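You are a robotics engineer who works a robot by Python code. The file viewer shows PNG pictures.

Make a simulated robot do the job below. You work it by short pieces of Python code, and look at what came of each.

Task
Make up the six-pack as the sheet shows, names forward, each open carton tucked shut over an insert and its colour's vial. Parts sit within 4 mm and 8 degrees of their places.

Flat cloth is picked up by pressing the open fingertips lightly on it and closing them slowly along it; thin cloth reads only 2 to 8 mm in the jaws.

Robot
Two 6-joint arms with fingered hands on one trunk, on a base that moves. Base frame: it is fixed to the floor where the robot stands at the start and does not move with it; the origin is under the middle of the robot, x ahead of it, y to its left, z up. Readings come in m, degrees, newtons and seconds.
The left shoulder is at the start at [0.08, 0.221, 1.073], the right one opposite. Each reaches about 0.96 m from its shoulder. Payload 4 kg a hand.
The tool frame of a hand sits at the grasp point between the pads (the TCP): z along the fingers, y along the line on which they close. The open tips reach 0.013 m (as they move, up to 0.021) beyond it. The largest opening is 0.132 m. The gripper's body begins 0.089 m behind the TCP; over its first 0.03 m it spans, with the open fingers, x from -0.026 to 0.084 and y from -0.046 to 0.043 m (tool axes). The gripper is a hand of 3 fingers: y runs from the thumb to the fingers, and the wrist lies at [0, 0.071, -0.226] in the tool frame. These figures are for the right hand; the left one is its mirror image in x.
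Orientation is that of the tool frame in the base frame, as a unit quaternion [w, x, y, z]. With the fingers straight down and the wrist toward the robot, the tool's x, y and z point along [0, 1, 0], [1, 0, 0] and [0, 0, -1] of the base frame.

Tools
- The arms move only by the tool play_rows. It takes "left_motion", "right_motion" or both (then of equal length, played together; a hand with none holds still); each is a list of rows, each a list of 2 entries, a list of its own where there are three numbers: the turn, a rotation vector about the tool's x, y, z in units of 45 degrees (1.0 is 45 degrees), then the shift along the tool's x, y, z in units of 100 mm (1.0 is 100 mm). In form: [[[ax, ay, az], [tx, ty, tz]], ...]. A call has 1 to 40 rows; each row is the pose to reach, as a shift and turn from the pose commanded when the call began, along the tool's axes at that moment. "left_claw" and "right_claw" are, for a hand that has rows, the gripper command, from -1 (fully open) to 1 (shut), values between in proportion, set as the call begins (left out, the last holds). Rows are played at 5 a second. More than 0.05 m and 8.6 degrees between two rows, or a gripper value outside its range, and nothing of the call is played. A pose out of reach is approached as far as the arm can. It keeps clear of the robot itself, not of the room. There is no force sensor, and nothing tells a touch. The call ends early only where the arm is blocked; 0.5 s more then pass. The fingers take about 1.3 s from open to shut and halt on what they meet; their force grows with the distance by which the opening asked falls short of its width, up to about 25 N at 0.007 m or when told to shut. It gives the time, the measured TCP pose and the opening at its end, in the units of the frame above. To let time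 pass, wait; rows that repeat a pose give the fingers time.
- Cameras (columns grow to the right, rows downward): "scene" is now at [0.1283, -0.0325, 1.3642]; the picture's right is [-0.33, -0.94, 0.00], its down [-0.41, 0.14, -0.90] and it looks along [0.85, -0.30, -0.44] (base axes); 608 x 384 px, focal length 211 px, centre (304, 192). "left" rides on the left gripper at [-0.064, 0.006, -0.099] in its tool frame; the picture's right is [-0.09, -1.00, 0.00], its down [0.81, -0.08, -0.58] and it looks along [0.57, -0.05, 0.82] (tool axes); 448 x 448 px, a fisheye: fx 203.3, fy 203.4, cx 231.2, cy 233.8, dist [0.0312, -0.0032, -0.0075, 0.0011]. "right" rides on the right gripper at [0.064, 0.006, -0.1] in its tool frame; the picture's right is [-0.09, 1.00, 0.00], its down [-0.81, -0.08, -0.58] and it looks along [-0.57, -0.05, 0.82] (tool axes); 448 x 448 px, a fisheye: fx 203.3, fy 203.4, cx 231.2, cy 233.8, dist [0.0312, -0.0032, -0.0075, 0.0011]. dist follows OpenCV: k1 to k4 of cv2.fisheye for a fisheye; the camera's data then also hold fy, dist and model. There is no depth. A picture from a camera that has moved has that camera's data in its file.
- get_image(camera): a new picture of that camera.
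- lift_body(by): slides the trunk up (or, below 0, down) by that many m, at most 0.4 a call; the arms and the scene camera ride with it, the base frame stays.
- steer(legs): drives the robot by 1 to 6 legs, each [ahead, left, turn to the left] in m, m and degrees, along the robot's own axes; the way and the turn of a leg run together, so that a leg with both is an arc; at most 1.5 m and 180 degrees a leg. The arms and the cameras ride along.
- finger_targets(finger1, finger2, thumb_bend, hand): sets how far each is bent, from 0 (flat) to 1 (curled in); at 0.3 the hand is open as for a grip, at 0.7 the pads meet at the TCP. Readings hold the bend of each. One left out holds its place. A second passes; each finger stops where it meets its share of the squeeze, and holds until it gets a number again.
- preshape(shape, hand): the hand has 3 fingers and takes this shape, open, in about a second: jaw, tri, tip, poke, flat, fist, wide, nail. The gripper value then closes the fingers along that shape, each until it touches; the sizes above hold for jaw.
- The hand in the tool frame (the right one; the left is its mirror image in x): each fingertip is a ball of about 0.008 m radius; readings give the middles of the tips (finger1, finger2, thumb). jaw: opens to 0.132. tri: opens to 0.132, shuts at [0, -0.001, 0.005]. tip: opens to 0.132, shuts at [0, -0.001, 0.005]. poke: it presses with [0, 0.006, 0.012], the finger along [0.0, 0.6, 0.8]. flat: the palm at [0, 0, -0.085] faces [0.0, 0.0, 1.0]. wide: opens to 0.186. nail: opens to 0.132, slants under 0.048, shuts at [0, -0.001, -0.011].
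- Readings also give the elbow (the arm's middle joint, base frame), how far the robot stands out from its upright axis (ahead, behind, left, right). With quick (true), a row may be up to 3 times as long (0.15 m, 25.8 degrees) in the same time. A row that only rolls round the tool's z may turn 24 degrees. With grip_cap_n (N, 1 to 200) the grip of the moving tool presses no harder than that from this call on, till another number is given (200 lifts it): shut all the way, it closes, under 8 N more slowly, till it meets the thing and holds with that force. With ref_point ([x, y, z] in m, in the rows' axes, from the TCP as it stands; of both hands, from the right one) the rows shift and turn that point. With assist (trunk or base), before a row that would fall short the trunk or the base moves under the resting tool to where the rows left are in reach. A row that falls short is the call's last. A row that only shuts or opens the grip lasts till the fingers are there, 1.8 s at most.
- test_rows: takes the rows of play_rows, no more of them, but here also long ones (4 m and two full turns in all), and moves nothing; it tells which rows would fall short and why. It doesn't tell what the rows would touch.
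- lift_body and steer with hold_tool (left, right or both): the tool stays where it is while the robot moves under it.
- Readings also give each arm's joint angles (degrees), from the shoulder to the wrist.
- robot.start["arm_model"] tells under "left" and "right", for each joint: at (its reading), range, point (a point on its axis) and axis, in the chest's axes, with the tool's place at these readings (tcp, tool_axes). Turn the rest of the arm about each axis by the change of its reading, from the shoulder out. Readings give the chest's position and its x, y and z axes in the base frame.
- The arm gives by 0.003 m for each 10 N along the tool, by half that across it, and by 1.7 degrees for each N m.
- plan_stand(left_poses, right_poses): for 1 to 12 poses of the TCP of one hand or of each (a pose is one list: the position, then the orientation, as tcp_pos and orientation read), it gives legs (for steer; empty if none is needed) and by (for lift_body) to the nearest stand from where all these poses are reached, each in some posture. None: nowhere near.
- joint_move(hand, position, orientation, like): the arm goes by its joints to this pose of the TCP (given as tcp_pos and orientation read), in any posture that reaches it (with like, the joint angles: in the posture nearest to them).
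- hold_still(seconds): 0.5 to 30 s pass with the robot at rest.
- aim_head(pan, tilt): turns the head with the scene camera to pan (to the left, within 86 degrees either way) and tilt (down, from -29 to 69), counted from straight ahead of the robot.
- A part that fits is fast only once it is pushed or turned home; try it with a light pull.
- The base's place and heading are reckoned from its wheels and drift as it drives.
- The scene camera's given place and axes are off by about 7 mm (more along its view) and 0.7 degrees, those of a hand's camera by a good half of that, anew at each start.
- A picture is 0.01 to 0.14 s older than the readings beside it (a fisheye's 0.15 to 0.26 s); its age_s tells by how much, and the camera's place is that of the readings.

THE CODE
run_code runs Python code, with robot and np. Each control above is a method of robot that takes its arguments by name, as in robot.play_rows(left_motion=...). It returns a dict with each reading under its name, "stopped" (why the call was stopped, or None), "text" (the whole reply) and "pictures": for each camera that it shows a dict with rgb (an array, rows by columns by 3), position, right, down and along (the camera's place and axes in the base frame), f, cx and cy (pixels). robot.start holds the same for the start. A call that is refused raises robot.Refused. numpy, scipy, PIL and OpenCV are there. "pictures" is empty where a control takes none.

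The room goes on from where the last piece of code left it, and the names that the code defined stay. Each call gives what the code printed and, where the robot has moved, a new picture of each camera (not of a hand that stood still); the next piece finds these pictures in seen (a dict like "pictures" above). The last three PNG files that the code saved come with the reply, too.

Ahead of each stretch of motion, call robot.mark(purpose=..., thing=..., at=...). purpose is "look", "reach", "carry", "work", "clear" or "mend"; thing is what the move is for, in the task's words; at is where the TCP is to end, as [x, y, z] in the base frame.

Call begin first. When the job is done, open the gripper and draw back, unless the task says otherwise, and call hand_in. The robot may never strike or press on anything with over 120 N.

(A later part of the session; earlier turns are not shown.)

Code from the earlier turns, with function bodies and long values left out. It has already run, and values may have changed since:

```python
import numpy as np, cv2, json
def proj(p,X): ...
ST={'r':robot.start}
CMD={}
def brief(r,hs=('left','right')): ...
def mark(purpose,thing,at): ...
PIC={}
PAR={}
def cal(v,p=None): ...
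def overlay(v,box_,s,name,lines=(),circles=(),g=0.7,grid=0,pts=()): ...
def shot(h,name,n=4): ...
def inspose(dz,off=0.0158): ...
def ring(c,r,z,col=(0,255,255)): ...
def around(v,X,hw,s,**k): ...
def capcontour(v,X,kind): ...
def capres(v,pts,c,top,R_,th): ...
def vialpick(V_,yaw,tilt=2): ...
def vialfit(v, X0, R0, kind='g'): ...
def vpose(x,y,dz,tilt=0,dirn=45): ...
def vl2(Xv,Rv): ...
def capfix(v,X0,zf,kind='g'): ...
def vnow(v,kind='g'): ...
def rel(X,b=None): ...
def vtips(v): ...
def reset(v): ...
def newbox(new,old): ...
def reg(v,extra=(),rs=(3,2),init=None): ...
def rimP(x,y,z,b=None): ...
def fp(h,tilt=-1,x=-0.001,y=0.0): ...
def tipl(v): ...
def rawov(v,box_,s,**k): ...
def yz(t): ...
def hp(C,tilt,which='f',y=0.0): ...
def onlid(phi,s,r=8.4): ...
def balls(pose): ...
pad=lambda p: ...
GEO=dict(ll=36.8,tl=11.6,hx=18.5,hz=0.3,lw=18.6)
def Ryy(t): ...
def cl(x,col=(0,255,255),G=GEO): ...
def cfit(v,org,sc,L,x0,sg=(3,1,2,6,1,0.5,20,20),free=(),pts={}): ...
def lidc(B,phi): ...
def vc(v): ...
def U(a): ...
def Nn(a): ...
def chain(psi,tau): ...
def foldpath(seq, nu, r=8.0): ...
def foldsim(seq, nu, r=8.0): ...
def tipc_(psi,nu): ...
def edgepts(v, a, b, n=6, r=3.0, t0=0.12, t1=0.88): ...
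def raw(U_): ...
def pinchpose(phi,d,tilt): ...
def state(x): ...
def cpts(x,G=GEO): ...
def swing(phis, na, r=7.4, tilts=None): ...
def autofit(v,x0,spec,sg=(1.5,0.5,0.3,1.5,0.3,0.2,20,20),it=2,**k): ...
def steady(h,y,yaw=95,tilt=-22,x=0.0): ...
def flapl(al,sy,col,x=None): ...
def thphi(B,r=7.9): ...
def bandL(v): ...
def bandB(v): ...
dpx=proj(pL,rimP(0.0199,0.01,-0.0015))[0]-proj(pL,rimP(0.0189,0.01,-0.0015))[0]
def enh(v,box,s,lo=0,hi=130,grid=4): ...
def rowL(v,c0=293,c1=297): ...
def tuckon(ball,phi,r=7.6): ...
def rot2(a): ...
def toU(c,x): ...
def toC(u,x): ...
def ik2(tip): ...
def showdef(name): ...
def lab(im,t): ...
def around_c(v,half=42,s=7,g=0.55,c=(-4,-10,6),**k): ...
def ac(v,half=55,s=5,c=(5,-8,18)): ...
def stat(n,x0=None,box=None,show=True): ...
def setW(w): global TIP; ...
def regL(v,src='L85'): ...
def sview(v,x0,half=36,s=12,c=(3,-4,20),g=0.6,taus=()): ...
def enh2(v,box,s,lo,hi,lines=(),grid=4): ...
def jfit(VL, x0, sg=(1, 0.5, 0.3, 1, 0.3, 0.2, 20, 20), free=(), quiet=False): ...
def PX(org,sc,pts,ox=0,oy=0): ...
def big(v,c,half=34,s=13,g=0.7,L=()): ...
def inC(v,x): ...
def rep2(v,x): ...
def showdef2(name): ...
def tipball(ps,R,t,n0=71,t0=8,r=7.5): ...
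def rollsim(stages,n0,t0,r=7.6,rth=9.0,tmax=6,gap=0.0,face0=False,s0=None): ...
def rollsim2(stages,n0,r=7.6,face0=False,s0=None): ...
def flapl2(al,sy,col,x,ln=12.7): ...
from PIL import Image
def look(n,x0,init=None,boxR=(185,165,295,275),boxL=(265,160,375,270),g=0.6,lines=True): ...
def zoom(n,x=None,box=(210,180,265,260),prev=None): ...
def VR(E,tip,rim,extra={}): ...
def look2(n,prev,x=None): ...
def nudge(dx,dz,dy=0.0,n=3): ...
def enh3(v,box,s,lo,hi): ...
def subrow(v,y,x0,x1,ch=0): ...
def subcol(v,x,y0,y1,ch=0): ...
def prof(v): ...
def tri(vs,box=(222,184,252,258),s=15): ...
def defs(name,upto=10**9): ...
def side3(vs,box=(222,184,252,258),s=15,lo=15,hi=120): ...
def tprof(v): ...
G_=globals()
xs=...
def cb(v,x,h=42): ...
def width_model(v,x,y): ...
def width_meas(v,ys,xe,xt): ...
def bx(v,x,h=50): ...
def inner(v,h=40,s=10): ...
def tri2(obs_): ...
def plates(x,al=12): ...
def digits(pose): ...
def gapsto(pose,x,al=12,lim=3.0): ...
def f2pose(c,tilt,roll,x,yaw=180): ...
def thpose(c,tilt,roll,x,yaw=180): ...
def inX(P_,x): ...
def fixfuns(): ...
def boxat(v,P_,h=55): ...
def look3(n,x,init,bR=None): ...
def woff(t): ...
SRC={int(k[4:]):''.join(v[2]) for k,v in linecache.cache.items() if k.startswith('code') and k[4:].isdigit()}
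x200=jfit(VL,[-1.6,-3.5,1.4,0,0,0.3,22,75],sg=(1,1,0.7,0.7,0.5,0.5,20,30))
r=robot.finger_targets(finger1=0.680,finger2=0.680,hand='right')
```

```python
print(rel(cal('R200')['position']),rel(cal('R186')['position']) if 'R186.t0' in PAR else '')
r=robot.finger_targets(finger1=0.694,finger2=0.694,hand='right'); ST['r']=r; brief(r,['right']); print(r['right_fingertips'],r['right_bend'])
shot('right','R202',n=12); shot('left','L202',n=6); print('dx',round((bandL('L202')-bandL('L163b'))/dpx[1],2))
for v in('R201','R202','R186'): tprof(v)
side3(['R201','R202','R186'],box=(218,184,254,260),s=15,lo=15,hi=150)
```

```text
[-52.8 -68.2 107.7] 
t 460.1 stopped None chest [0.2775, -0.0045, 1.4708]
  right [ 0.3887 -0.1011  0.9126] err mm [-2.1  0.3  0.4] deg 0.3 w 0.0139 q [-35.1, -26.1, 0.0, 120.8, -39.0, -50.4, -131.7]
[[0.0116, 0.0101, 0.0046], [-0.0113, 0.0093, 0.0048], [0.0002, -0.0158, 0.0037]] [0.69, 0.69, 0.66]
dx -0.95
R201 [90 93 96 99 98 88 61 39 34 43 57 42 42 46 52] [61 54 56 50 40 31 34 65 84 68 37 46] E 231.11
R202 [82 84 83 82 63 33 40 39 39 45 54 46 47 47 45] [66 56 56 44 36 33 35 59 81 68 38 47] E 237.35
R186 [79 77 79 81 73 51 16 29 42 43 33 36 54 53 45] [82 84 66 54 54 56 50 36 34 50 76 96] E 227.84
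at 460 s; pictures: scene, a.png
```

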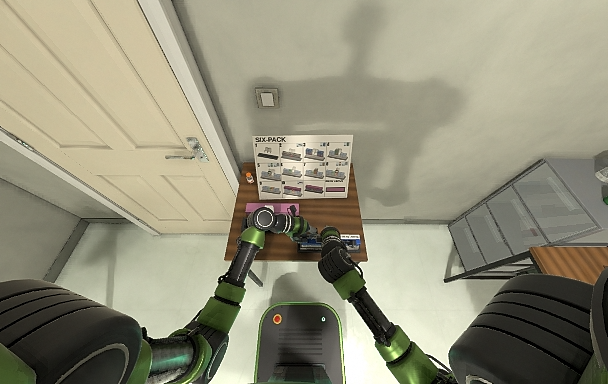

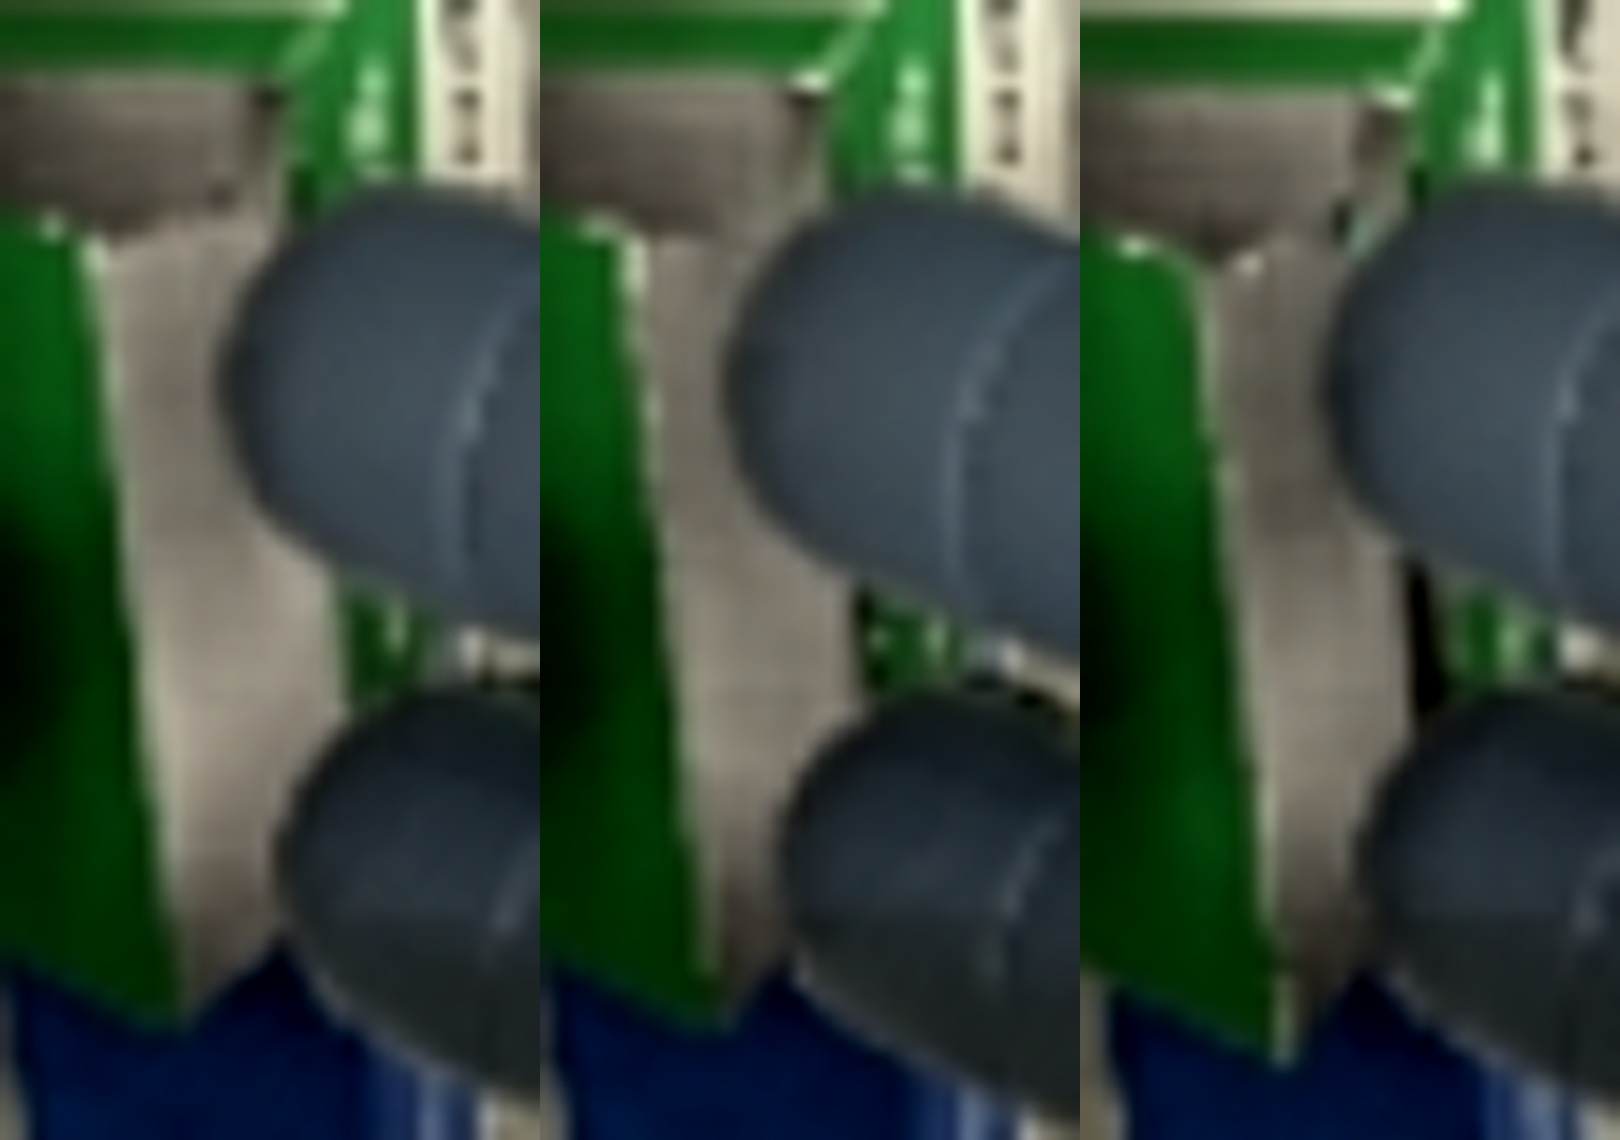

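```python
r=robot.finger_targets(finger1=0.672,finger2=0.672,hand='right'); ST['r']=r
shot('right','R203',n=12)
r=robot.finger_targets(finger1=0.701,finger2=0.701,hand='right'); ST['r']=r; brief(r,['right']); print(r['right_fingertips'],r['right_bend'])
shot('right','R204',n=12); shot('left','L204',n=6); print('dx',round((bandL('L204')-bandL('L163b'))/dpx[1],2))
for v in('R202','R203','R204'): tprof(v); print(round(np.mean([subrow(v,y,224,230) for y in range(222,227)]),2),round(np.mean([subrow(v,y,235,239) for y in range(222,227)]),2))
side3(['R202','R203','R204'],box=(218,184,254,260),s=15,lo=15,hi=130)
```

```text
t 461.9 stopped None chest [0.2775, -0.0045, 1.4708]
  right [ 0.3887 -0.1011  0.9126] err mm [-2.1  0.3  0.4] deg 0.3 w 0.0118 q [-35.1, -26.1, 0.0, 120.8, -39.0, -50.4, -131.7]
[[0.0117, 0.0084, 0.0049], [-0.0122, 0.0085, 0.0058], [0.0002, -0.0158, 0.0037]] [0.7, 0.7, 0.66]
dx -0.95
R202 [82 84 83 82 63 33 40 39 39 45 54 46 47 47 45] [66 56 56 44 36 33 35 59 81 68 38 47] E 237.35
225.72 237.96
R203 [89 91 91 92 69 29 30 28 29 41 63 44 41 47 59] [63 56 54 46 36 30 32 57 77 64 36 47] E 237.5
225.84 238.15
R204 [72 61 37 33 35 37 47 43 43 45 47 44 44 45 44] [61 55 56 56 46 34 34 64 86 70 38 46] E 235.33
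225.74 235.69
at 462 s; pictures: scene, a.png
```

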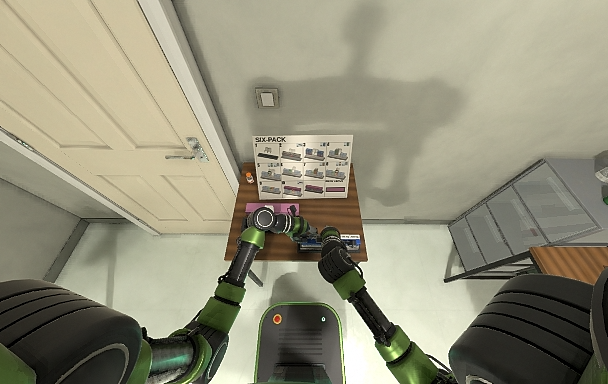

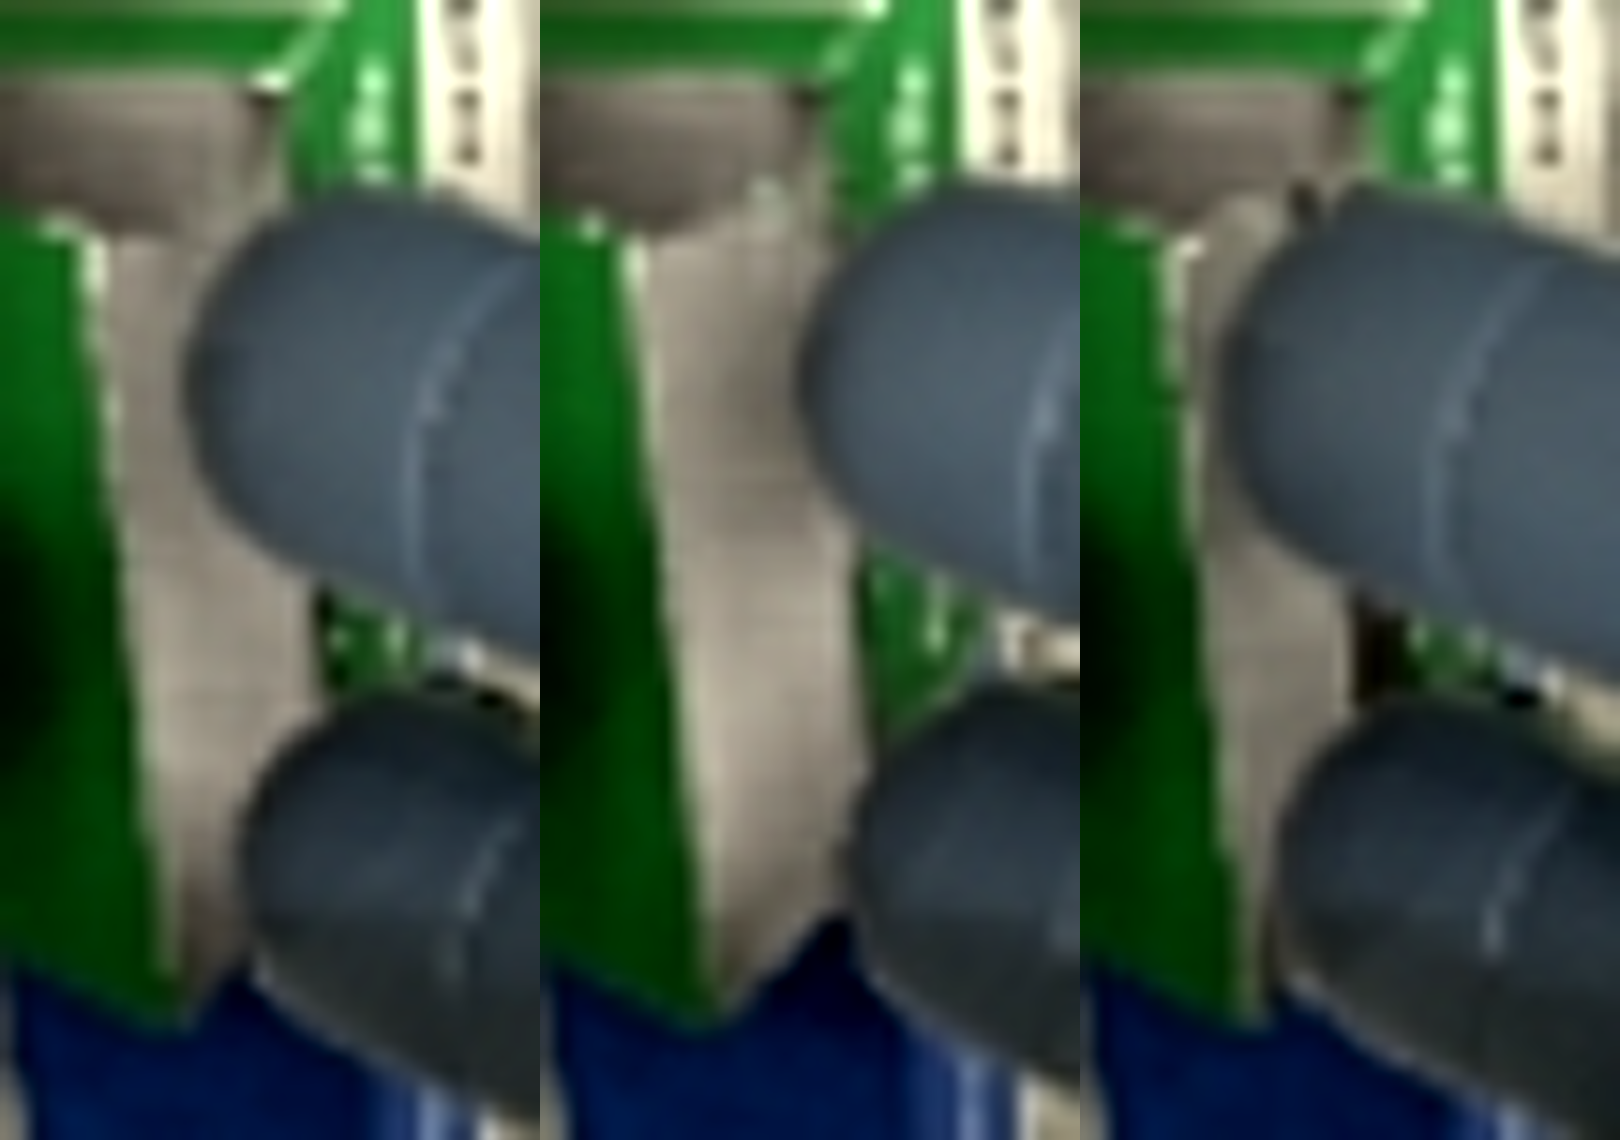

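```python
import re
for k in range(118,162):
    s=SRC[k]
    if re.search(r'play\(|grip\(|finger_targets',s):
        L_=[l[:170] for l in s.split('\n') if l and (re.search(r'play\(|grip\(|finger_targets|W_=|seq=|shots?\(|^p=|^ps=',l)) and not l.startswith('    ')]
        print('---',k); print('\n'.join(L_))
```

```text
--- 122
r=play(left=Lr,right=Rr,right_claw=claw(0.014),grip_cap_n=200)
shots(62); reg('R62'); print(PIC['R62']['tips'],rel(vtips('R62')))
--- 125
r=play(right=rows)
shot('right','R63',n=8); reg('R63',init='R62'); print(PIC['R63']['tips'],rel(vtips('R63')))
--- 128
r=play(right=rows)
r=play(right=rows,right_claw=claw(0.06))
shot('right','R64',n=8); reg('R64',init='R62'); print(PIC['R64']['tips'],rel(vtips('R64')))
--- 129
r=play(right=rows+back)
shot('right','R65',n=8); reg('R65',init='R64'); print(rel(vtips('R65')))
--- 131
r=play(right=rows)
shot('right','R66',n=8); reg('R66',init='R65'); print(rel(vtips('R66')))
--- 133
seq=[(96,3,4),(94.5,8,4),(93.5,25,4),(94,45,3),(96,62,0),(99,80,-4),(102.5,100,-8),(106,118,-12),(109,133,-16)]
r=play(right=FR[1:4])
shot('right','R67',n=8); reg('R67',init='R66'); print(rel(vtips('R67')))
--- 134
r=play(right=rows,right_claw=claw(0.016),grip_cap_n=10)
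shot('right','R68',n=6); reg('R68',init='R65'); print(PIC['R68']['tips'],rel(vtips('R68')),rel(vtool('R68')[0]),rel(g[0]))
--- 135
r=grip('right',1.0,cap=4)
shot('right','R69',n=6); reg('R69',init='R68'); print(PIC['R69']['tips'],rel(vtips('R69')))
--- 136
r=play(right=rows,right_claw=claw(0.06),grip_cap_n=200)
shot('right','R70',n=6); reg('R70',init='R66'); print(PIC['R70']['tips'],rel(vtips('R70')))
--- 138
r=play(right=rows)
shot('right','R71',n=6); reg('R71',init='R65'); print(rel(vtips('R71')))
--- 140
r=play(right=rows)
shot('right','R72',n=6); reg('R72',init='R65'); print(PIC['R72']['tips'],rel(vtips('R72')))
--- 141
r=play(right=rows)
shot('right','R73',n=8); reg('R73',init='R65'); print(PIC['R73']['tips'],rel(vtips('R73')))
--- 143
r=play(right=rows,right_claw=claw(Wd),grip_cap_n=200)
shot('right','R74',n=8); reg('R74',init='R65'); print(PIC['R74']['tips'],rel(vtips('R74')))
--- 145
r=play(right=rows)
shot('right','R75',n=8); reg('R75',init='R73'); print(PIC['R75']['tips'],rel(vtips('R75')))
--- 146
r=play(right=rows)
shot('right','R76',n=8); reg('R76',init='R75'); print(PIC['R76']['tips'],rel(vtips('R76')))
--- 147
r=play(right=rows)
shot('right','R77',n=8); reg('R77',init='R75'); print(PIC['R77']['tips'],rel(vtips('R77')))
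shot('left','L77',n=8); reg('L77')
--- 148
r=play(right=rows)
shot('right','R78',n=4); reg('R78',init='R77'); print(PIC['R78']['tips'],rel(vtips('R78')))
r=play(right=rows)
shot('right','R79',n=8); reg('R79',init='R75'); print(PIC['R79']['tips'],rel(vtips('R79')))
--- 149
r=play(right=rows)
shot('right','R80',n=8); reg('R80',init='R79'); print(PIC['R80']['tips'],rel(vtips('R80')))
--- 151
r=play(right=rows)
shot('right','R81',n=8); reg('R81',init='R79'); print(PIC['R81']['tips'],rel(vtips('R81')))
--- 153
r=play(left=Ll,right=Rr,left_claw=claw(0.008),grip_cap_n=200)
shots(82); reg('R82',init='R79'); reg('L82',init='L60'); print(rel(vtips('R82')),PIC['L82']['tips'],rel(vtips('L82'),'s1b'))
--- 154
r=play(left=rows)
shots(83); reg('R83',init='R82'); reg('L83',init='L82'); print(rel(vtips('R83')),PIC['L83']['tips'],rel(vtips('L83'),'s1b'))
--- 155
r=play(right=rows,left=[steady(0.004,-0.0205)])
shots(84); reg('R84',init='R83'); reg('L84',init='L83'); print(rel(vtips('R84')),PIC['L84']['tips'],rel(vtips('L84'),'s1b'))
--- 157
r=play(right=rows)
shots(85); reg('R85',init='R83'); reg('L85',init='L83'); print(PIC['R85']['tips'],rel(vtips('R85')),rel(vtips('L85'),'s1b'))
at 462 s; pictures: none, as the robot has not moved
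```

```python
for k in range(162,216):
    s=SRC[k]
    if re.search(r'play\(|grip\(|finger_targets',s):
        L_=[l[:170] for l in s.split('\n') if l and (re.search(r'play\(|grip\(|finger_targets|W_=|seq=|shots?\(|^p=|^ps=',l)) and not l.startswith('    ')]
        print('---',k); print('\n'.join(L_))
print([k for k in PIC if k.startswith('R')])
```

```text
--- 162
p=path(CMD['right'],[hp((-10,7.8),-16,'f',y=0.0006),g],step=0.002,astep=2,n=4,ease=False)
r=play(right=p+[g]*7)
shots(86)
--- 164
W_=[((-9.3,7.6),-13),((-12,7.8),-11.5),((-15,7.8),-10),((-17.3,7.8),-9),((-19,7.9),-8.5)]
p=[hp(c,t,'f',y=0.0007) for c,t in W_]
r=play(right=p+[p[-1]])
shots(87); reg('R87')
--- 166
W_=[((-22.5,9.3),-13),((-25,9.2),-17),((-27.5,9.3),-20),((-30,9.6),-22),((-32.5,10.5),-22),((-34.5,12.5),-19),((-35,15),-15),((-34.5,17.5),-11)]
p=[hp(np.array(c)-off,t,'f',y=0.0) for c,t in W_]
r=play(right=p+[p[-1]])
shots(88); reg('R88')
--- 169
W_=[((-31,18.7),-5),(fs[0][0],1.0),(fs[1][0],0.5),(fs[2][0],0),(fs[3][0],-0.5),(fs[4][0],-1),(fs[4][0]+[1.8,0],-1)]
p=[hp(np.array(c)-off,t,'f',y=0.0) for c,t in W_]
r=play(right=p+[p[-1]])
shots(89); reg('R89')
--- 173
W_=[(c0+[1.0,-1.6],-3),(c0+[1.0,-3.5],-5),(c0+[0.8,-5.3],-7),(c0+[0.6,-6.8],-8.5)]
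p=[hp(c,t,'f',y=-0.0005) for c,t in W_]
r=play(right=p+[p[-1]])
shots(90); reg('R90')
--- 175
W_=[(c0+[0.1,-0.8],-8),(c0+[0.1,-1.5],-7.3),(c0+[0,-2.0],-6.3),(c0+[-0.3,-2.1],-5.3)]
p=[hp(c,t,'f',y=-0.0005) for c,t in W_]
r=play(right=p+[p[-1]])
shots(91); reg('R91')
--- 177
W_=[(t0+[0,-0.1],-3.9),(t0+[-0.2,-0.3],-2.3)]
p=[hp(c,t,'th',y=-0.001) for c,t in W_]
r=play(right=p+[p[-1]])
shots(92); reg('R92',init='R90')
--- 178
r=robot.finger_targets(finger1=0.642,finger2=0.642,hand='right'); ST['r']=r; brief(r,['right'])
shots(93); reg('R93',init='R92')
--- 182
r=robot.finger_targets(finger1=0.627,finger2=0.627,hand='right'); ST['r']=r; brief(r,['right'])
shots(94); reg('R94',init='R93')
--- 188
p=path(CMD['right'],[(P+[-0.001,0,0.010],toolR(180,-5)),(P+[-0.008,0.003,0.04],toolR(180,-14))],step=0.014,blend=0.6)
r=play(right=p)
shots(95); reg('R95')
--- 191
W_=[((5,45),-15),((4.8,35),-16),((4.4,29.5),-16),((3.8,26),-16),((3.2,22.3),-16)]
p=[hp(np.array(c)-off,t,'th',y=-0.001) for c,t in W_]
r=play(right=p+[p[-1]],right_claw=claw(0.013))
shots(96); reg('R96')
--- 192
W_=[((-25.2,11.8),-15.3),((-25.0,9.6),-14.7),((-24.8,8.0),-14)]
p=[hp(np.array(c)-off,t,'f',y=-0.0005) for c,t in W_]
r=play(right=p+[p[-1]])
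shots(97); reg('R97',rs=(3,2,1.5))
--- 193
W_=[(t0+[-0.3,-1.0],-11.5),(t0+[-0.8,-2.0],-9),(t0+[-1.3,-3.0],-7)]
p=[hp(c,t,'th',y=-0.0005) for c,t in W_]
r=play(right=p+[p[-1]])
shots(98); reg('R98',rs=(3,2,1.5))
--- 194
W_=[(t0+[-4,0.2],-8),(t0+[-8.5,0.2],-9),(t0+[-10,-1.5],-9),(t0+[-10,-3.2],-9),(t0+[-10,-4.5],-9)]
p=[hp(c,t,'th',y=-0.0003) for c,t in W_]
r=play(right=p+[p[-1]]*2)
shots(99); reg('R99',rs=(3,2,1.5))
--- 196
p=[hp(t0+[0,d],-9,'th',y=-0.0003) for d in(2,4,5.5,6.8)]
r=play(right=p+[p[-1]])
shots(100); reg('R100',rs=(3,2,1.5))
--- 197
W_=[(t0+[-3,0.2],-8),(t0+[-5.5,-1],-7),(t0+[-6,-4],-7),(t0+[-6,-7],-7),(t0+[-6,-9.3],-7)]
p=[hp(c,t,'th',y=-0.0008) for c,t in W_]
r=play(right=p+[p[-1]])
shots(101); reg('R101',rs=(3,2,1.5))
--- 198
p=[hp(t0+[0,d],-7,'th',y=-0.0008) for d in(2.5,5,7,8.5,9.6)]
r=play(right=p+[p[-1]])
shots(102); reg('R102',rs=(3,2,1.5))
--- 199
p=[hp(t0+[0.5*i,d],-7,'th',y=-0.0008) for i,d in enumerate((1.2,2.4,3.5))]
r=play(right=p+[p[-1]])
shots(103); reg('R103',rs=(3,2,1.5))
--- 200
W_=[((-43,13.3),-12),((-39,13),-17),((-34.5,12),-21),((-30,11),-24)]
p=[hp(np.array(c)-off,t,'f',y=-0.0003) for c,t in W_]
r=play(right=p+[p[-1]],right_claw=claw(0.022))
shots(104); reg('R104',rs=(3,2,1.5))
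--- 202
W_=[((-27.5,9.7),-25.5),((-24.5,9.2),-27)]
p=[hp(np.array(c)-off,t,'f',y=-0.0008) for c,t in W_]
r=play(right=p+[p[-1]])
shots(105); reg('R105',rs=(3,2,1.5))
--- 204
W_=[((-22,8.4),-25.5),((-19,8.0),-24),((-16,8.0),-22.5),((-13,8.3),-21)]
p=[hp(np.array(c)-off,t,'f',y=-0.0008) for c,t in W_]
r=play(right=p+[p[-1]])
shots(106); reg('R106',rs=(3,2,1.5))
--- 205
W_=[((-16.5,9.3),-21),((-20,9.8),-21),((-23,10),-21),((-24.5,10),-21)]
p=[hp(np.array(c)-off,t,'f',y=-0.0008) for c,t in W_]
r=play(right=p+[p[-1]])
shots(107); reg('R107',rs=(3,2,1.5))
--- 207
W_=[((-22.5,10.6),-21),((-19.8,10.8),-21),((-17,11.4),-21),((-14,12.3),-21),((-11,13.3),-21)]
p=[hp(np.array(c)-off,t,'f',y=-0.0008) for c,t in W_]
r=play(right=p+[p[-1]])
shots(108); reg('R108',rs=(3,2,1.5))
--- 209
W_=[((-11.5,15),-19),((-11,16.8),-16),((-10,18),-13),((-9.5,18.3),-11)]
p=[hp(np.array(c)-off,t,'f',y=-0.0008) for c,t in W_]
r=play(right=p+[p[-1]])
shots(109); reg('R109',rs=(3,2,1.5))
--- 210
W_=[((-7.5,18.8),-10),((-9.5,18.7),-9),((-12,18.5),-9),((-15.5,18),-10.5),((-19.3,17.3),-12.5),((-22.5,16.4),-14),((-25.5,15.4),-15)]
p=[hp(np.array(c)-off,t,'f',y=-0.0008) for c,t in W_]
r=play(right=p+[p[-1]],right_claw=claw(0.012))
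shots(110); reg('R110',rs=(3,2,1.5))
--- 211
W_=[((-20,16),-16),((-15,15.7),-19),((-10.5,14.5),-22),((-7,13.5),-24),((-6.5,11.3),-25),((-6.5,9.3),-25)]
p=[hp(np.array(c)-off,t,'f',y=-0.0008) for c,t in W_]
r=play(right=p+[p[-1]])
shots(111); reg('R111',rs=(3,2,1.5))
--- 212
W_=[((-6.8,9.7),-23.5),((-9.3,9.6),-21.5),((-12,9.9),-20),((-14.5,10.6),-18.5),((-17,11.4),-17.5),((-19.5,12),-17)]
p=[hp(np.array(c)-off,t,'f',y=-0.0002) for c,t in W_]
r=play(right=p+[p[-1]],right_claw=claw(0.0085))
shots(112); reg('R112',rs=(3,2,1.5))
--- 215
r=play(right=p+[p[-1]])
shots(113); reg('R113',rs=(3,2,1.5))
['R3', 'R4', 'R5', 'R6', 'R7', 'R8', 'R2', 'R9', 'R10', 'R11', 'R12', 'R13', 'R14', 'R15', 'R16', 'R17', 'R18', 'R19', 'R20', 'R21', 'R22', 'R23', 'R24', 'R25', 'R26', 'R35', 'R46', 'R62', 'R63', 'R64', 'R65', 'R66', 'R67', 'R68', 'R69', 'R70', 'R71', 'R72', 'R73', 'R74', 'R75', 'R76', 'R77', 'R78', 'R79', 'R80', 'R81', 'R82', 'R83', 'R84', 'R85', 'R86', 'R87', 'R88', 'R89', 'R90', 'R91', 'R92', 'R93', 'R94', 'R95', 'R96', 'R97', 'R98', 'R99', 'R100', 'R101', 'R102', 'R103', 'R104', 'R105', 'R106', 'R107', 'R108', 'R109', 'R110', 'R111', 'R112', 'R113', 'R114', 'R115', 'R116', 'R117', 'R118', 'R119', 'R120', 'R121', 'R122', 'R123', 'R124', 'R125', 'R126', 'R127', 'R128', 'R129', 'R130', 'R131', 'R132', 'R133', 'R134', 'R135', 'R136', 'R137', 'R138', 'R139', 'R140', 'R141', 'R142', 'R143', 'R144', 'R145', 'R146', 'R147', 'R148', 'R149', 'R150', 'R151', 'R152', 'R153', 'R154', 'R155', 'R156', 'R157', 'R158', 'R159', 'R160', 'R161', 'R162', 'R163', 'R164', 'R165', 'R166', 'R167', 'R168', 'R169', 'R170', 'R171', 'R171b', 'R172', 'R173', 'R174', 'R174b', 'R175', 'R176', 'R177', 'R178', 'R179', 'R179b', 'R180', 'R181', 'R182', 'R183', 'R184', 'R184b', 'R185', 'R185b', 'R186', 'R187', 'R188',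 'R189', 'R190', 'R191', 'R192', 'R193', 'R194', 'R195', 'R195b', 'R196', 'R197', 'R198', 'R199', 'R200', 'R201', 'R202', 'R203', 'R204']
at 462 s; pictures: none, as the robot has not moved
```

```python
def ctr(v,Q,w=45,h=50):
    u=proj(cal(v),Q)[0]; return (int(u[0])-w,int(u[1])-h,int(u[0])+w,int(u[1])+h)
def sheet(vs,Q,fn,s=5,w=45,h=50,nc=4,g=0.7):
    ims=[]
    for v in vs:
        try: im=overlay(v,ctr(v,Q,w,h),s,None,g=g)
        except Exception as e: print(v,e); continue
        if not isinstance(im,Image.Image): im=Image.fromarray(im)
        from PIL import ImageDraw
        ImageDraw.Draw(im).text((5,5),v,fill=(255,255,0)); ims.append(im)
    nr=(len(ims)+nc-1)//nc; M_=Image.new('RGB',(nc*2*w*s,nr*2*h*s))
    for i,im in enumerate(ims): M_.paste(im,((i%nc)*2*w*s,(i//nc)*2*h*s))
    M_.save(fn)
sheet(['R%d'%n for n in(65,66,67,68,69,70,71,72,73,74,75,76)],rimP(0.018,0,0.030),'a.png',s=4,w=60,h=60)
sheet(['R%d'%n for n in(80,81,84,85,86,87,88,89,90,91,92,93,94,95,96,97)],rimP(-0.008,0,0.010),'b.png',s=5,w=48,h=48)
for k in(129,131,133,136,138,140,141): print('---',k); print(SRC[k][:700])
```

```text
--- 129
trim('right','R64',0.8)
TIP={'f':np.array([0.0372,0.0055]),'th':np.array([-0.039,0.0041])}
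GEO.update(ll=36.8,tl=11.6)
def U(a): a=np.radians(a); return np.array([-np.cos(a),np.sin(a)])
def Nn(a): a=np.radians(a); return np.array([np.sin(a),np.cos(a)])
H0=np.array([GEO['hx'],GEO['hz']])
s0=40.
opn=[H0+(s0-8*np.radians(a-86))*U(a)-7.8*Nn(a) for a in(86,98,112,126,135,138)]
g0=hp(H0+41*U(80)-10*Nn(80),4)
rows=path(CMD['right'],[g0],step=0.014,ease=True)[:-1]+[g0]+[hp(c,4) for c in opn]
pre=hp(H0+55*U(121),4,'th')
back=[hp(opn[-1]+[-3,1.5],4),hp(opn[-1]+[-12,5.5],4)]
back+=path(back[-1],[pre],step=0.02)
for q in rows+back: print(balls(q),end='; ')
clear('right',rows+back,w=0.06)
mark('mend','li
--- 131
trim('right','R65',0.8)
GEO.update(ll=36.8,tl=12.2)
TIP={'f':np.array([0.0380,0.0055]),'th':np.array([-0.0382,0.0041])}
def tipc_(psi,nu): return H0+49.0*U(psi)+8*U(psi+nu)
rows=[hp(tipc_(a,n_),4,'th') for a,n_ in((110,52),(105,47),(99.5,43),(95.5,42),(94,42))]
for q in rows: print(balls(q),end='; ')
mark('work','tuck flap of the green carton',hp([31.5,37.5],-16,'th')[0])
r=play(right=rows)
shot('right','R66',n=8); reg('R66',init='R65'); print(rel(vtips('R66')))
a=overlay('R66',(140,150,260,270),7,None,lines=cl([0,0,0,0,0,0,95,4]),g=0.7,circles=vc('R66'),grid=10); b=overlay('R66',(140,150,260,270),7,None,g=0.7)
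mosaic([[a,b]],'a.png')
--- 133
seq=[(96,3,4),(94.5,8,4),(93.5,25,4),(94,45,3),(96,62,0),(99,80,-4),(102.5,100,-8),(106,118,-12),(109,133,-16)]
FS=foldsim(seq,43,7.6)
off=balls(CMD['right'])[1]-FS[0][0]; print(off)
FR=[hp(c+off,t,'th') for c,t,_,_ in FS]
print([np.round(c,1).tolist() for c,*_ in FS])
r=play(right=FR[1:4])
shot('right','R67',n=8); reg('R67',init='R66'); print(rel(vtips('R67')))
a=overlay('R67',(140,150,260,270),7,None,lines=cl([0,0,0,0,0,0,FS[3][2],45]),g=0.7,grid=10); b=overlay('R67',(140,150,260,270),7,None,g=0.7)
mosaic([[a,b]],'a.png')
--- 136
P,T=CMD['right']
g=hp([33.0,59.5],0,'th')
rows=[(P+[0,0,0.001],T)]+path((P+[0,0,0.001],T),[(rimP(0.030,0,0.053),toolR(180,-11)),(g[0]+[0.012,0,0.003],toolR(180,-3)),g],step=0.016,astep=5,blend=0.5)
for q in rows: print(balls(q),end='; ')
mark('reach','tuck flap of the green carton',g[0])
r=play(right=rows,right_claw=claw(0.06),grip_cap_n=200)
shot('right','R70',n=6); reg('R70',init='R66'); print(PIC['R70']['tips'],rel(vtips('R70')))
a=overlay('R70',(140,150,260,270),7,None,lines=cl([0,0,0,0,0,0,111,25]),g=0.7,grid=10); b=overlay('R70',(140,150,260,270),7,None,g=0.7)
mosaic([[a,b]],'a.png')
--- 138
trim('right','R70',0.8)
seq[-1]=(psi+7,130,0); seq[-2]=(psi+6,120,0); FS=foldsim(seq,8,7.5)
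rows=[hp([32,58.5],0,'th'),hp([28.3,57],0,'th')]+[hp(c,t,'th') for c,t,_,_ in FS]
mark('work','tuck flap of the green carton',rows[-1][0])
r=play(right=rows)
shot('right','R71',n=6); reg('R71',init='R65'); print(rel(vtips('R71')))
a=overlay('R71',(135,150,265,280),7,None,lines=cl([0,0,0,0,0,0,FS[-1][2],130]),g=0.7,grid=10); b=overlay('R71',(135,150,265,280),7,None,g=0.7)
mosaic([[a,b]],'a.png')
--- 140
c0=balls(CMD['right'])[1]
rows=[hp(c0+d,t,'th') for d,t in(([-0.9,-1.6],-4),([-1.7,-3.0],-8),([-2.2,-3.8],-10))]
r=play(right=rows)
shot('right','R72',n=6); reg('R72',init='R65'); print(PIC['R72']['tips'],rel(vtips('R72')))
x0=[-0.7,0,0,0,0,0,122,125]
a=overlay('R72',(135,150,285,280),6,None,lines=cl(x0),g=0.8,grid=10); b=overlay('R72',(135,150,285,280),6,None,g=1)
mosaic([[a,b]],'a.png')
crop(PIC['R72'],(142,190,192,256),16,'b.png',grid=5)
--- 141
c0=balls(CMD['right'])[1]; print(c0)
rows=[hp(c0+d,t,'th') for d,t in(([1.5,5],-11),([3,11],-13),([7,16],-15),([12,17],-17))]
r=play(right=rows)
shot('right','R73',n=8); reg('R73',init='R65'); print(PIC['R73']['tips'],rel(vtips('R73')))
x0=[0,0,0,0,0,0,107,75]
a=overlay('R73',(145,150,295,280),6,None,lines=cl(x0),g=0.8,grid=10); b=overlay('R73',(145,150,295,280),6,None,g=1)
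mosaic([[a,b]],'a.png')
at 462 s; pictures: a.png, b.png
```

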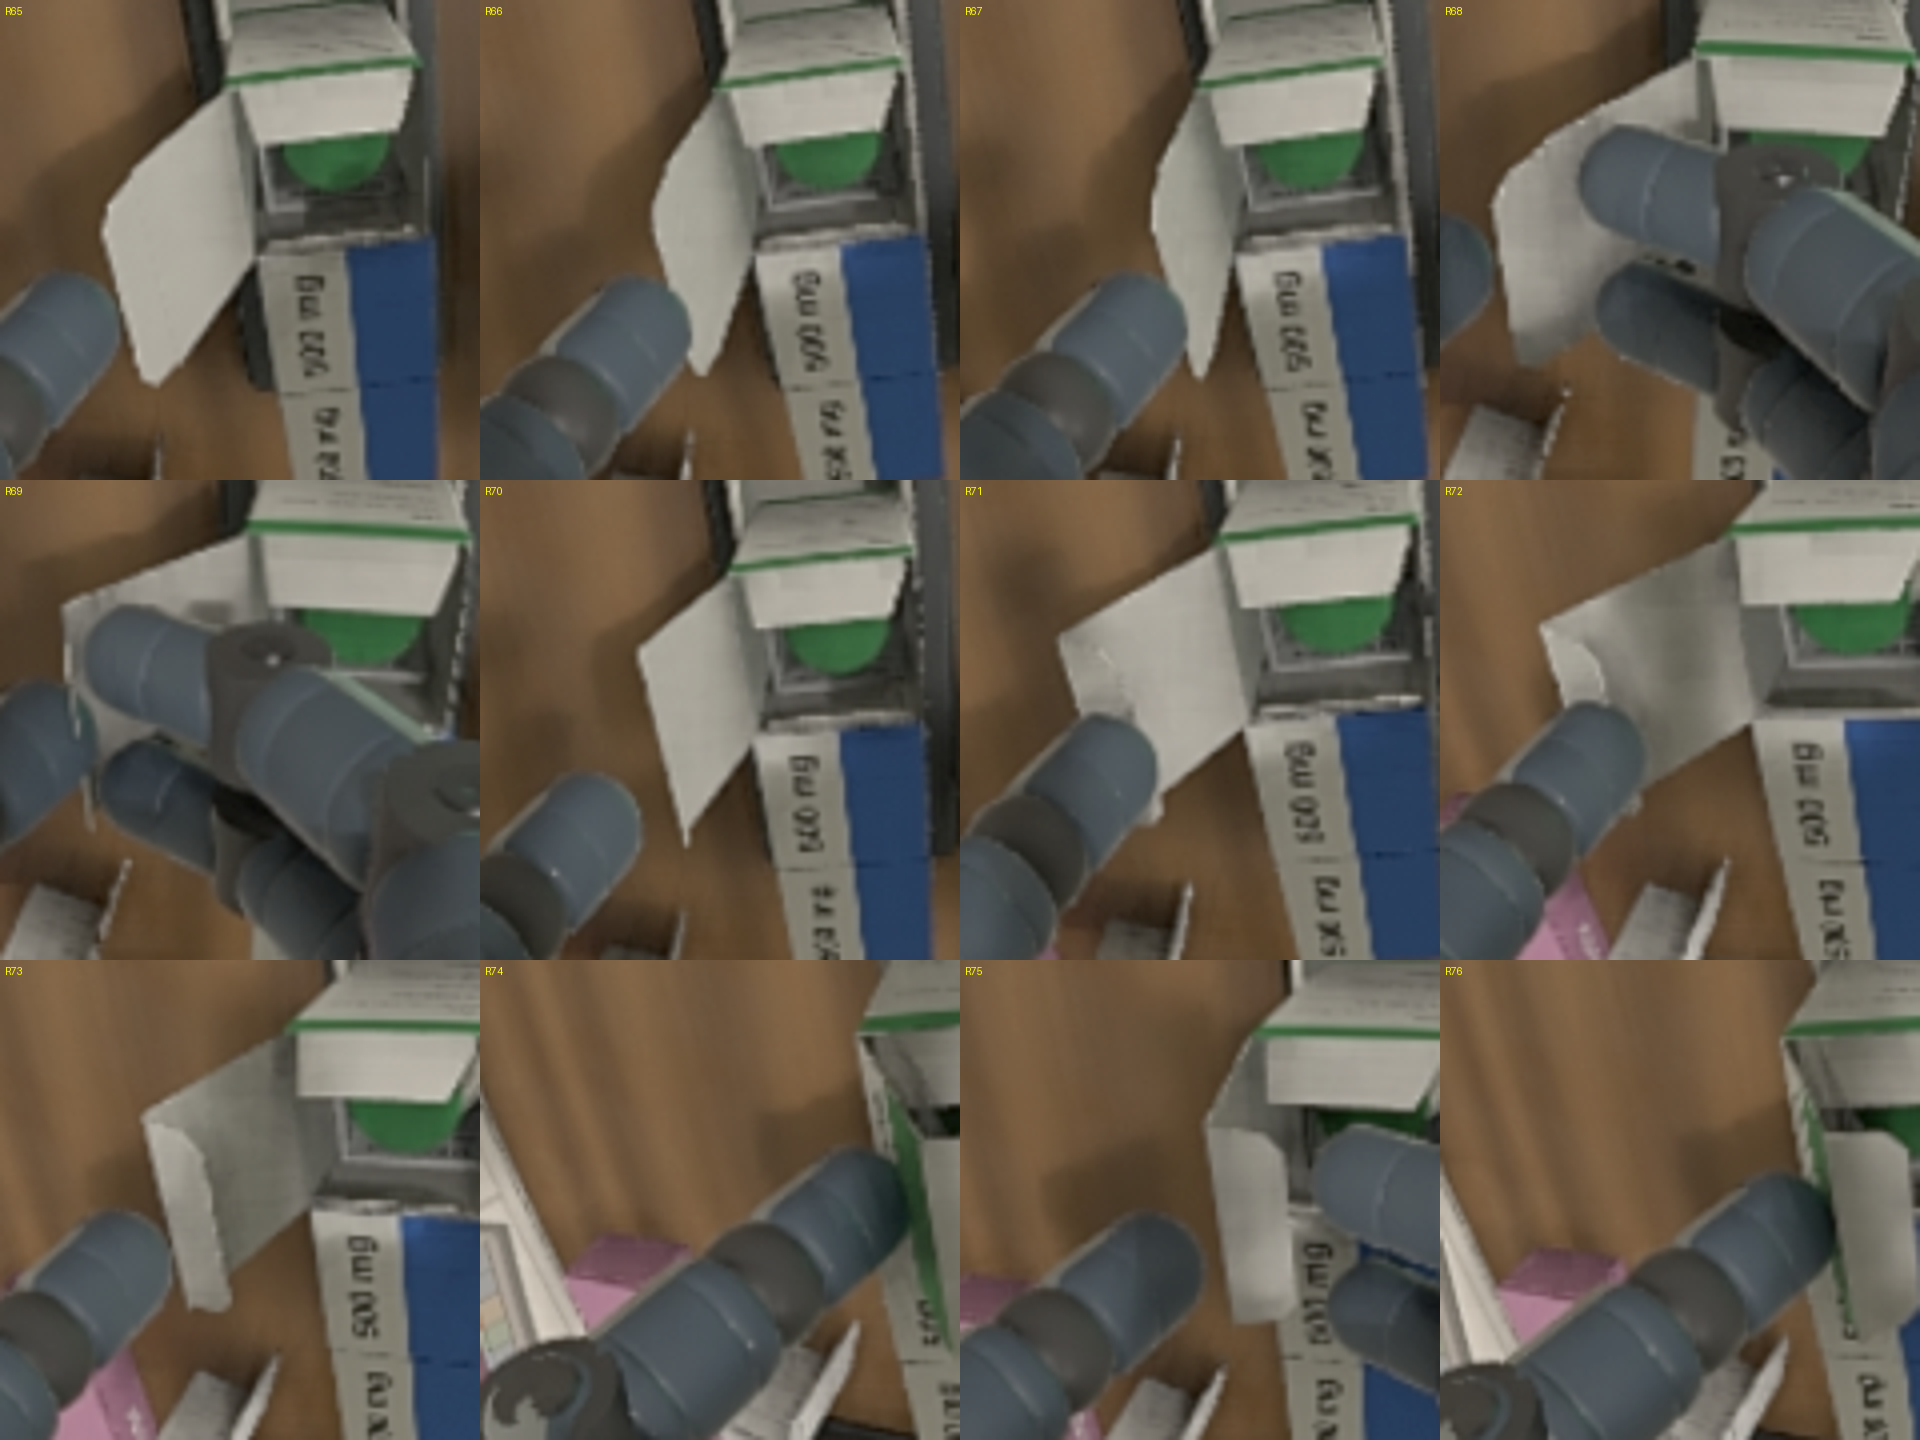

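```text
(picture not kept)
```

```python
sheet(['R%d'%n for n in range(120,132)],rimP(0.018,0,0.030),'a.png',s=4,w=60,h=60)
sheet(['R%d'%n for n in range(132,148)],rimP(-0.004,0,0.015),'b.png',s=5,w=48,h=48)
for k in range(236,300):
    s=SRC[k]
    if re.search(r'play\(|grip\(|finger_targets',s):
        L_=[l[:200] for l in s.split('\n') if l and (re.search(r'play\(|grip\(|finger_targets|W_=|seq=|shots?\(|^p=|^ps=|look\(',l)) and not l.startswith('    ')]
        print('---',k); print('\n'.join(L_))
```

```text
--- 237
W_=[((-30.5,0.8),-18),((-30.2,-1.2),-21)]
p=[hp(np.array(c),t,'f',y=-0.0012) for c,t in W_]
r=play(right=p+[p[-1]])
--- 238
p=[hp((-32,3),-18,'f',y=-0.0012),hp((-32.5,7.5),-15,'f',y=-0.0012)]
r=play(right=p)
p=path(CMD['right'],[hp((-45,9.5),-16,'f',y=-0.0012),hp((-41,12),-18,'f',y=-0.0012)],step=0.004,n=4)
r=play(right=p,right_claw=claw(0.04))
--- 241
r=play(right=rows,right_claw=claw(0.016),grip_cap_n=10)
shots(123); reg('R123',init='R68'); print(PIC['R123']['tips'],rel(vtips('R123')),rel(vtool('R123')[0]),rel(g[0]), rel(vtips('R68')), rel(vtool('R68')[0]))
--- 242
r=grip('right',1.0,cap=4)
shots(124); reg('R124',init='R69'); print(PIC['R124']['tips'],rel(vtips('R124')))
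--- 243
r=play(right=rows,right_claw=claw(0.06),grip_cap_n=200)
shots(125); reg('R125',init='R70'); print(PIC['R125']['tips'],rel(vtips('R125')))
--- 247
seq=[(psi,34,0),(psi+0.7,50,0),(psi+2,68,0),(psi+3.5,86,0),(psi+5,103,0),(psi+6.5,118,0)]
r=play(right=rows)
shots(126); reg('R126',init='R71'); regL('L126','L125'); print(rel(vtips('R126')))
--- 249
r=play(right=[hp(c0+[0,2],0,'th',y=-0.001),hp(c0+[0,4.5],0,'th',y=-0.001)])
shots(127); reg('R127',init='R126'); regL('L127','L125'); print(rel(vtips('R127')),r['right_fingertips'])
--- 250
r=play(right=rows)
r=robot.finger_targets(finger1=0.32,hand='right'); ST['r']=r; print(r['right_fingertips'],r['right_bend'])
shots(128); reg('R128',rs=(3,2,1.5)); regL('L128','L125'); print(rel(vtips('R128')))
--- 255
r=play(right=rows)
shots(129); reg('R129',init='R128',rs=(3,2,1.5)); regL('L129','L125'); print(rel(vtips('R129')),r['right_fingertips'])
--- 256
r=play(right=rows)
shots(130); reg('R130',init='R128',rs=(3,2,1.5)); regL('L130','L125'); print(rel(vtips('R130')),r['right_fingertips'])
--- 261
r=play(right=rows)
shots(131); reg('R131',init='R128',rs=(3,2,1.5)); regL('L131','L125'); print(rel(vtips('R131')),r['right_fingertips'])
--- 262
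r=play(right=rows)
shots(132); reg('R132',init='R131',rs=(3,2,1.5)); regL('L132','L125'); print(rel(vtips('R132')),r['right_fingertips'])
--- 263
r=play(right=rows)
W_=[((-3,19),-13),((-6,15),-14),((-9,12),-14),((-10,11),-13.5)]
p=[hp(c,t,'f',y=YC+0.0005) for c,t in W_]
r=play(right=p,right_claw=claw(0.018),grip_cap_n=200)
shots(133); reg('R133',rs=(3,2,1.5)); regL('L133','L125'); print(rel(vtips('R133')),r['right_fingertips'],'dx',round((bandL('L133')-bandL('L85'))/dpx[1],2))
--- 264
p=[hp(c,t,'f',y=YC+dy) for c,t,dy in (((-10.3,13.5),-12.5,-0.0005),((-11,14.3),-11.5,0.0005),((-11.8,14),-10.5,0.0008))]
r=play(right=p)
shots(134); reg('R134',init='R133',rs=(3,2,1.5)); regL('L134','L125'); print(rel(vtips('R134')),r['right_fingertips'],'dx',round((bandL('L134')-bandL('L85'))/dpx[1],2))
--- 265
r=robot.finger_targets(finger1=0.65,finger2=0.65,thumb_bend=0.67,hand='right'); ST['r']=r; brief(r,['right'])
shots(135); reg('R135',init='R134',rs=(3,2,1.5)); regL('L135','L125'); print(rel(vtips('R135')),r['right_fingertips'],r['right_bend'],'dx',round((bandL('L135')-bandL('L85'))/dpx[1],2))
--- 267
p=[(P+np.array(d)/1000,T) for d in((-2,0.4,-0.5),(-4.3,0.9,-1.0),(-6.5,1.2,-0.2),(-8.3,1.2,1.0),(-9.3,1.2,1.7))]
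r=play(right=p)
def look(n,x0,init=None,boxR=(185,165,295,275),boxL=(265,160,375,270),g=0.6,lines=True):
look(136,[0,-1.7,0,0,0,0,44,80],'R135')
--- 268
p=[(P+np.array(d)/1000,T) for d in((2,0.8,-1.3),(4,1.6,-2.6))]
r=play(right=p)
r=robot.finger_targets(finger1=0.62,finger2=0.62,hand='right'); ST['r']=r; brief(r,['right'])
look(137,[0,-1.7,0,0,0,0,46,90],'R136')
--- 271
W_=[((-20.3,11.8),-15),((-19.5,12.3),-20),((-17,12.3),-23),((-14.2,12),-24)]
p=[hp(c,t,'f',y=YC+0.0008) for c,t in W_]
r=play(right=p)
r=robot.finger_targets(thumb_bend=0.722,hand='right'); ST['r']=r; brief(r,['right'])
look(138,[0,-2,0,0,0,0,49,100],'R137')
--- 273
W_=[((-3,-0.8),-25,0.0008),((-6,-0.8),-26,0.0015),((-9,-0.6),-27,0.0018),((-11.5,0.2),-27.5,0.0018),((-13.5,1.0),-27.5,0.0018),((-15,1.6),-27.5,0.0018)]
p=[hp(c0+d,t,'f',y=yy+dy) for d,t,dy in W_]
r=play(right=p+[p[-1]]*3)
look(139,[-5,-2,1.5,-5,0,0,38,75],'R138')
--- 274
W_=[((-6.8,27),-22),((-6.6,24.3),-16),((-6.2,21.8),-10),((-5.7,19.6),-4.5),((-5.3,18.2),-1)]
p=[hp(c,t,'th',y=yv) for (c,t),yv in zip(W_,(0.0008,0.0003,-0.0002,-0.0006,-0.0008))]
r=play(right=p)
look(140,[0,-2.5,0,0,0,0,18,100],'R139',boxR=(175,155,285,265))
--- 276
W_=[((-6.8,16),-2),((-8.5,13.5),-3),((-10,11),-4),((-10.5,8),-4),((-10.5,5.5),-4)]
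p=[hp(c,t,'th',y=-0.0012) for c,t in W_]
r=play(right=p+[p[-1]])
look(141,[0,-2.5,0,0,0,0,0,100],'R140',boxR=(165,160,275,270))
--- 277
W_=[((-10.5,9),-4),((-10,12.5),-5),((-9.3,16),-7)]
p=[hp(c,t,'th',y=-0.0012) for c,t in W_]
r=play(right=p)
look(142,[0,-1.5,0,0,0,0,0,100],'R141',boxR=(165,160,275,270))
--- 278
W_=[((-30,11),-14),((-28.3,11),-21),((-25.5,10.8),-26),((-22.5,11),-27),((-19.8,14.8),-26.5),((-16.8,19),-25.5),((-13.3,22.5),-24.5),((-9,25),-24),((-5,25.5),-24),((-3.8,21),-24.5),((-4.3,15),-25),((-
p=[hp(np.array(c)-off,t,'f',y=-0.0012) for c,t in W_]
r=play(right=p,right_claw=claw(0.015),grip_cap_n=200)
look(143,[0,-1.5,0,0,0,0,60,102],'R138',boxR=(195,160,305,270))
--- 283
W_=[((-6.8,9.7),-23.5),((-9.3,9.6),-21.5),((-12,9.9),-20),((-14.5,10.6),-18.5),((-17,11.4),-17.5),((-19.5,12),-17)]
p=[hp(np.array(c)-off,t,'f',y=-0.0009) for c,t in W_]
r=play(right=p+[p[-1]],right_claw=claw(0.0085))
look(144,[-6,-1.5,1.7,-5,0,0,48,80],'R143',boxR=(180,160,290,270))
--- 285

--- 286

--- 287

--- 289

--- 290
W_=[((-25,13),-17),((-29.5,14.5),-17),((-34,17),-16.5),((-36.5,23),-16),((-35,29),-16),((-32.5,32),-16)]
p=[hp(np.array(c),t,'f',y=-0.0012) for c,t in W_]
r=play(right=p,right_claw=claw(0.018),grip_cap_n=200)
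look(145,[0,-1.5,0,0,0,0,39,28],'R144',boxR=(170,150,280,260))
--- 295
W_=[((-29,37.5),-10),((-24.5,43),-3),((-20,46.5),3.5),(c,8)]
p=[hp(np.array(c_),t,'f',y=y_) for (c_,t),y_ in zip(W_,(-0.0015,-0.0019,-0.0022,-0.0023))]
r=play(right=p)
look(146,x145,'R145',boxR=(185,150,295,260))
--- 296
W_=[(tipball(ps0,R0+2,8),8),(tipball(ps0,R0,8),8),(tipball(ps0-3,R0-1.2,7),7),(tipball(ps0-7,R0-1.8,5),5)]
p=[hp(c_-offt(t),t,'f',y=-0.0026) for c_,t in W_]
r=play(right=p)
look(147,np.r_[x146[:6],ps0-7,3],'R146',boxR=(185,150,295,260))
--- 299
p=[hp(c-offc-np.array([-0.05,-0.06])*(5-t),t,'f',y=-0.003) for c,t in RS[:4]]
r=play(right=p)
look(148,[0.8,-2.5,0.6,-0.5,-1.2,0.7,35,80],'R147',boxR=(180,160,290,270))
at 462 s; pictures: a.png, b.png
```

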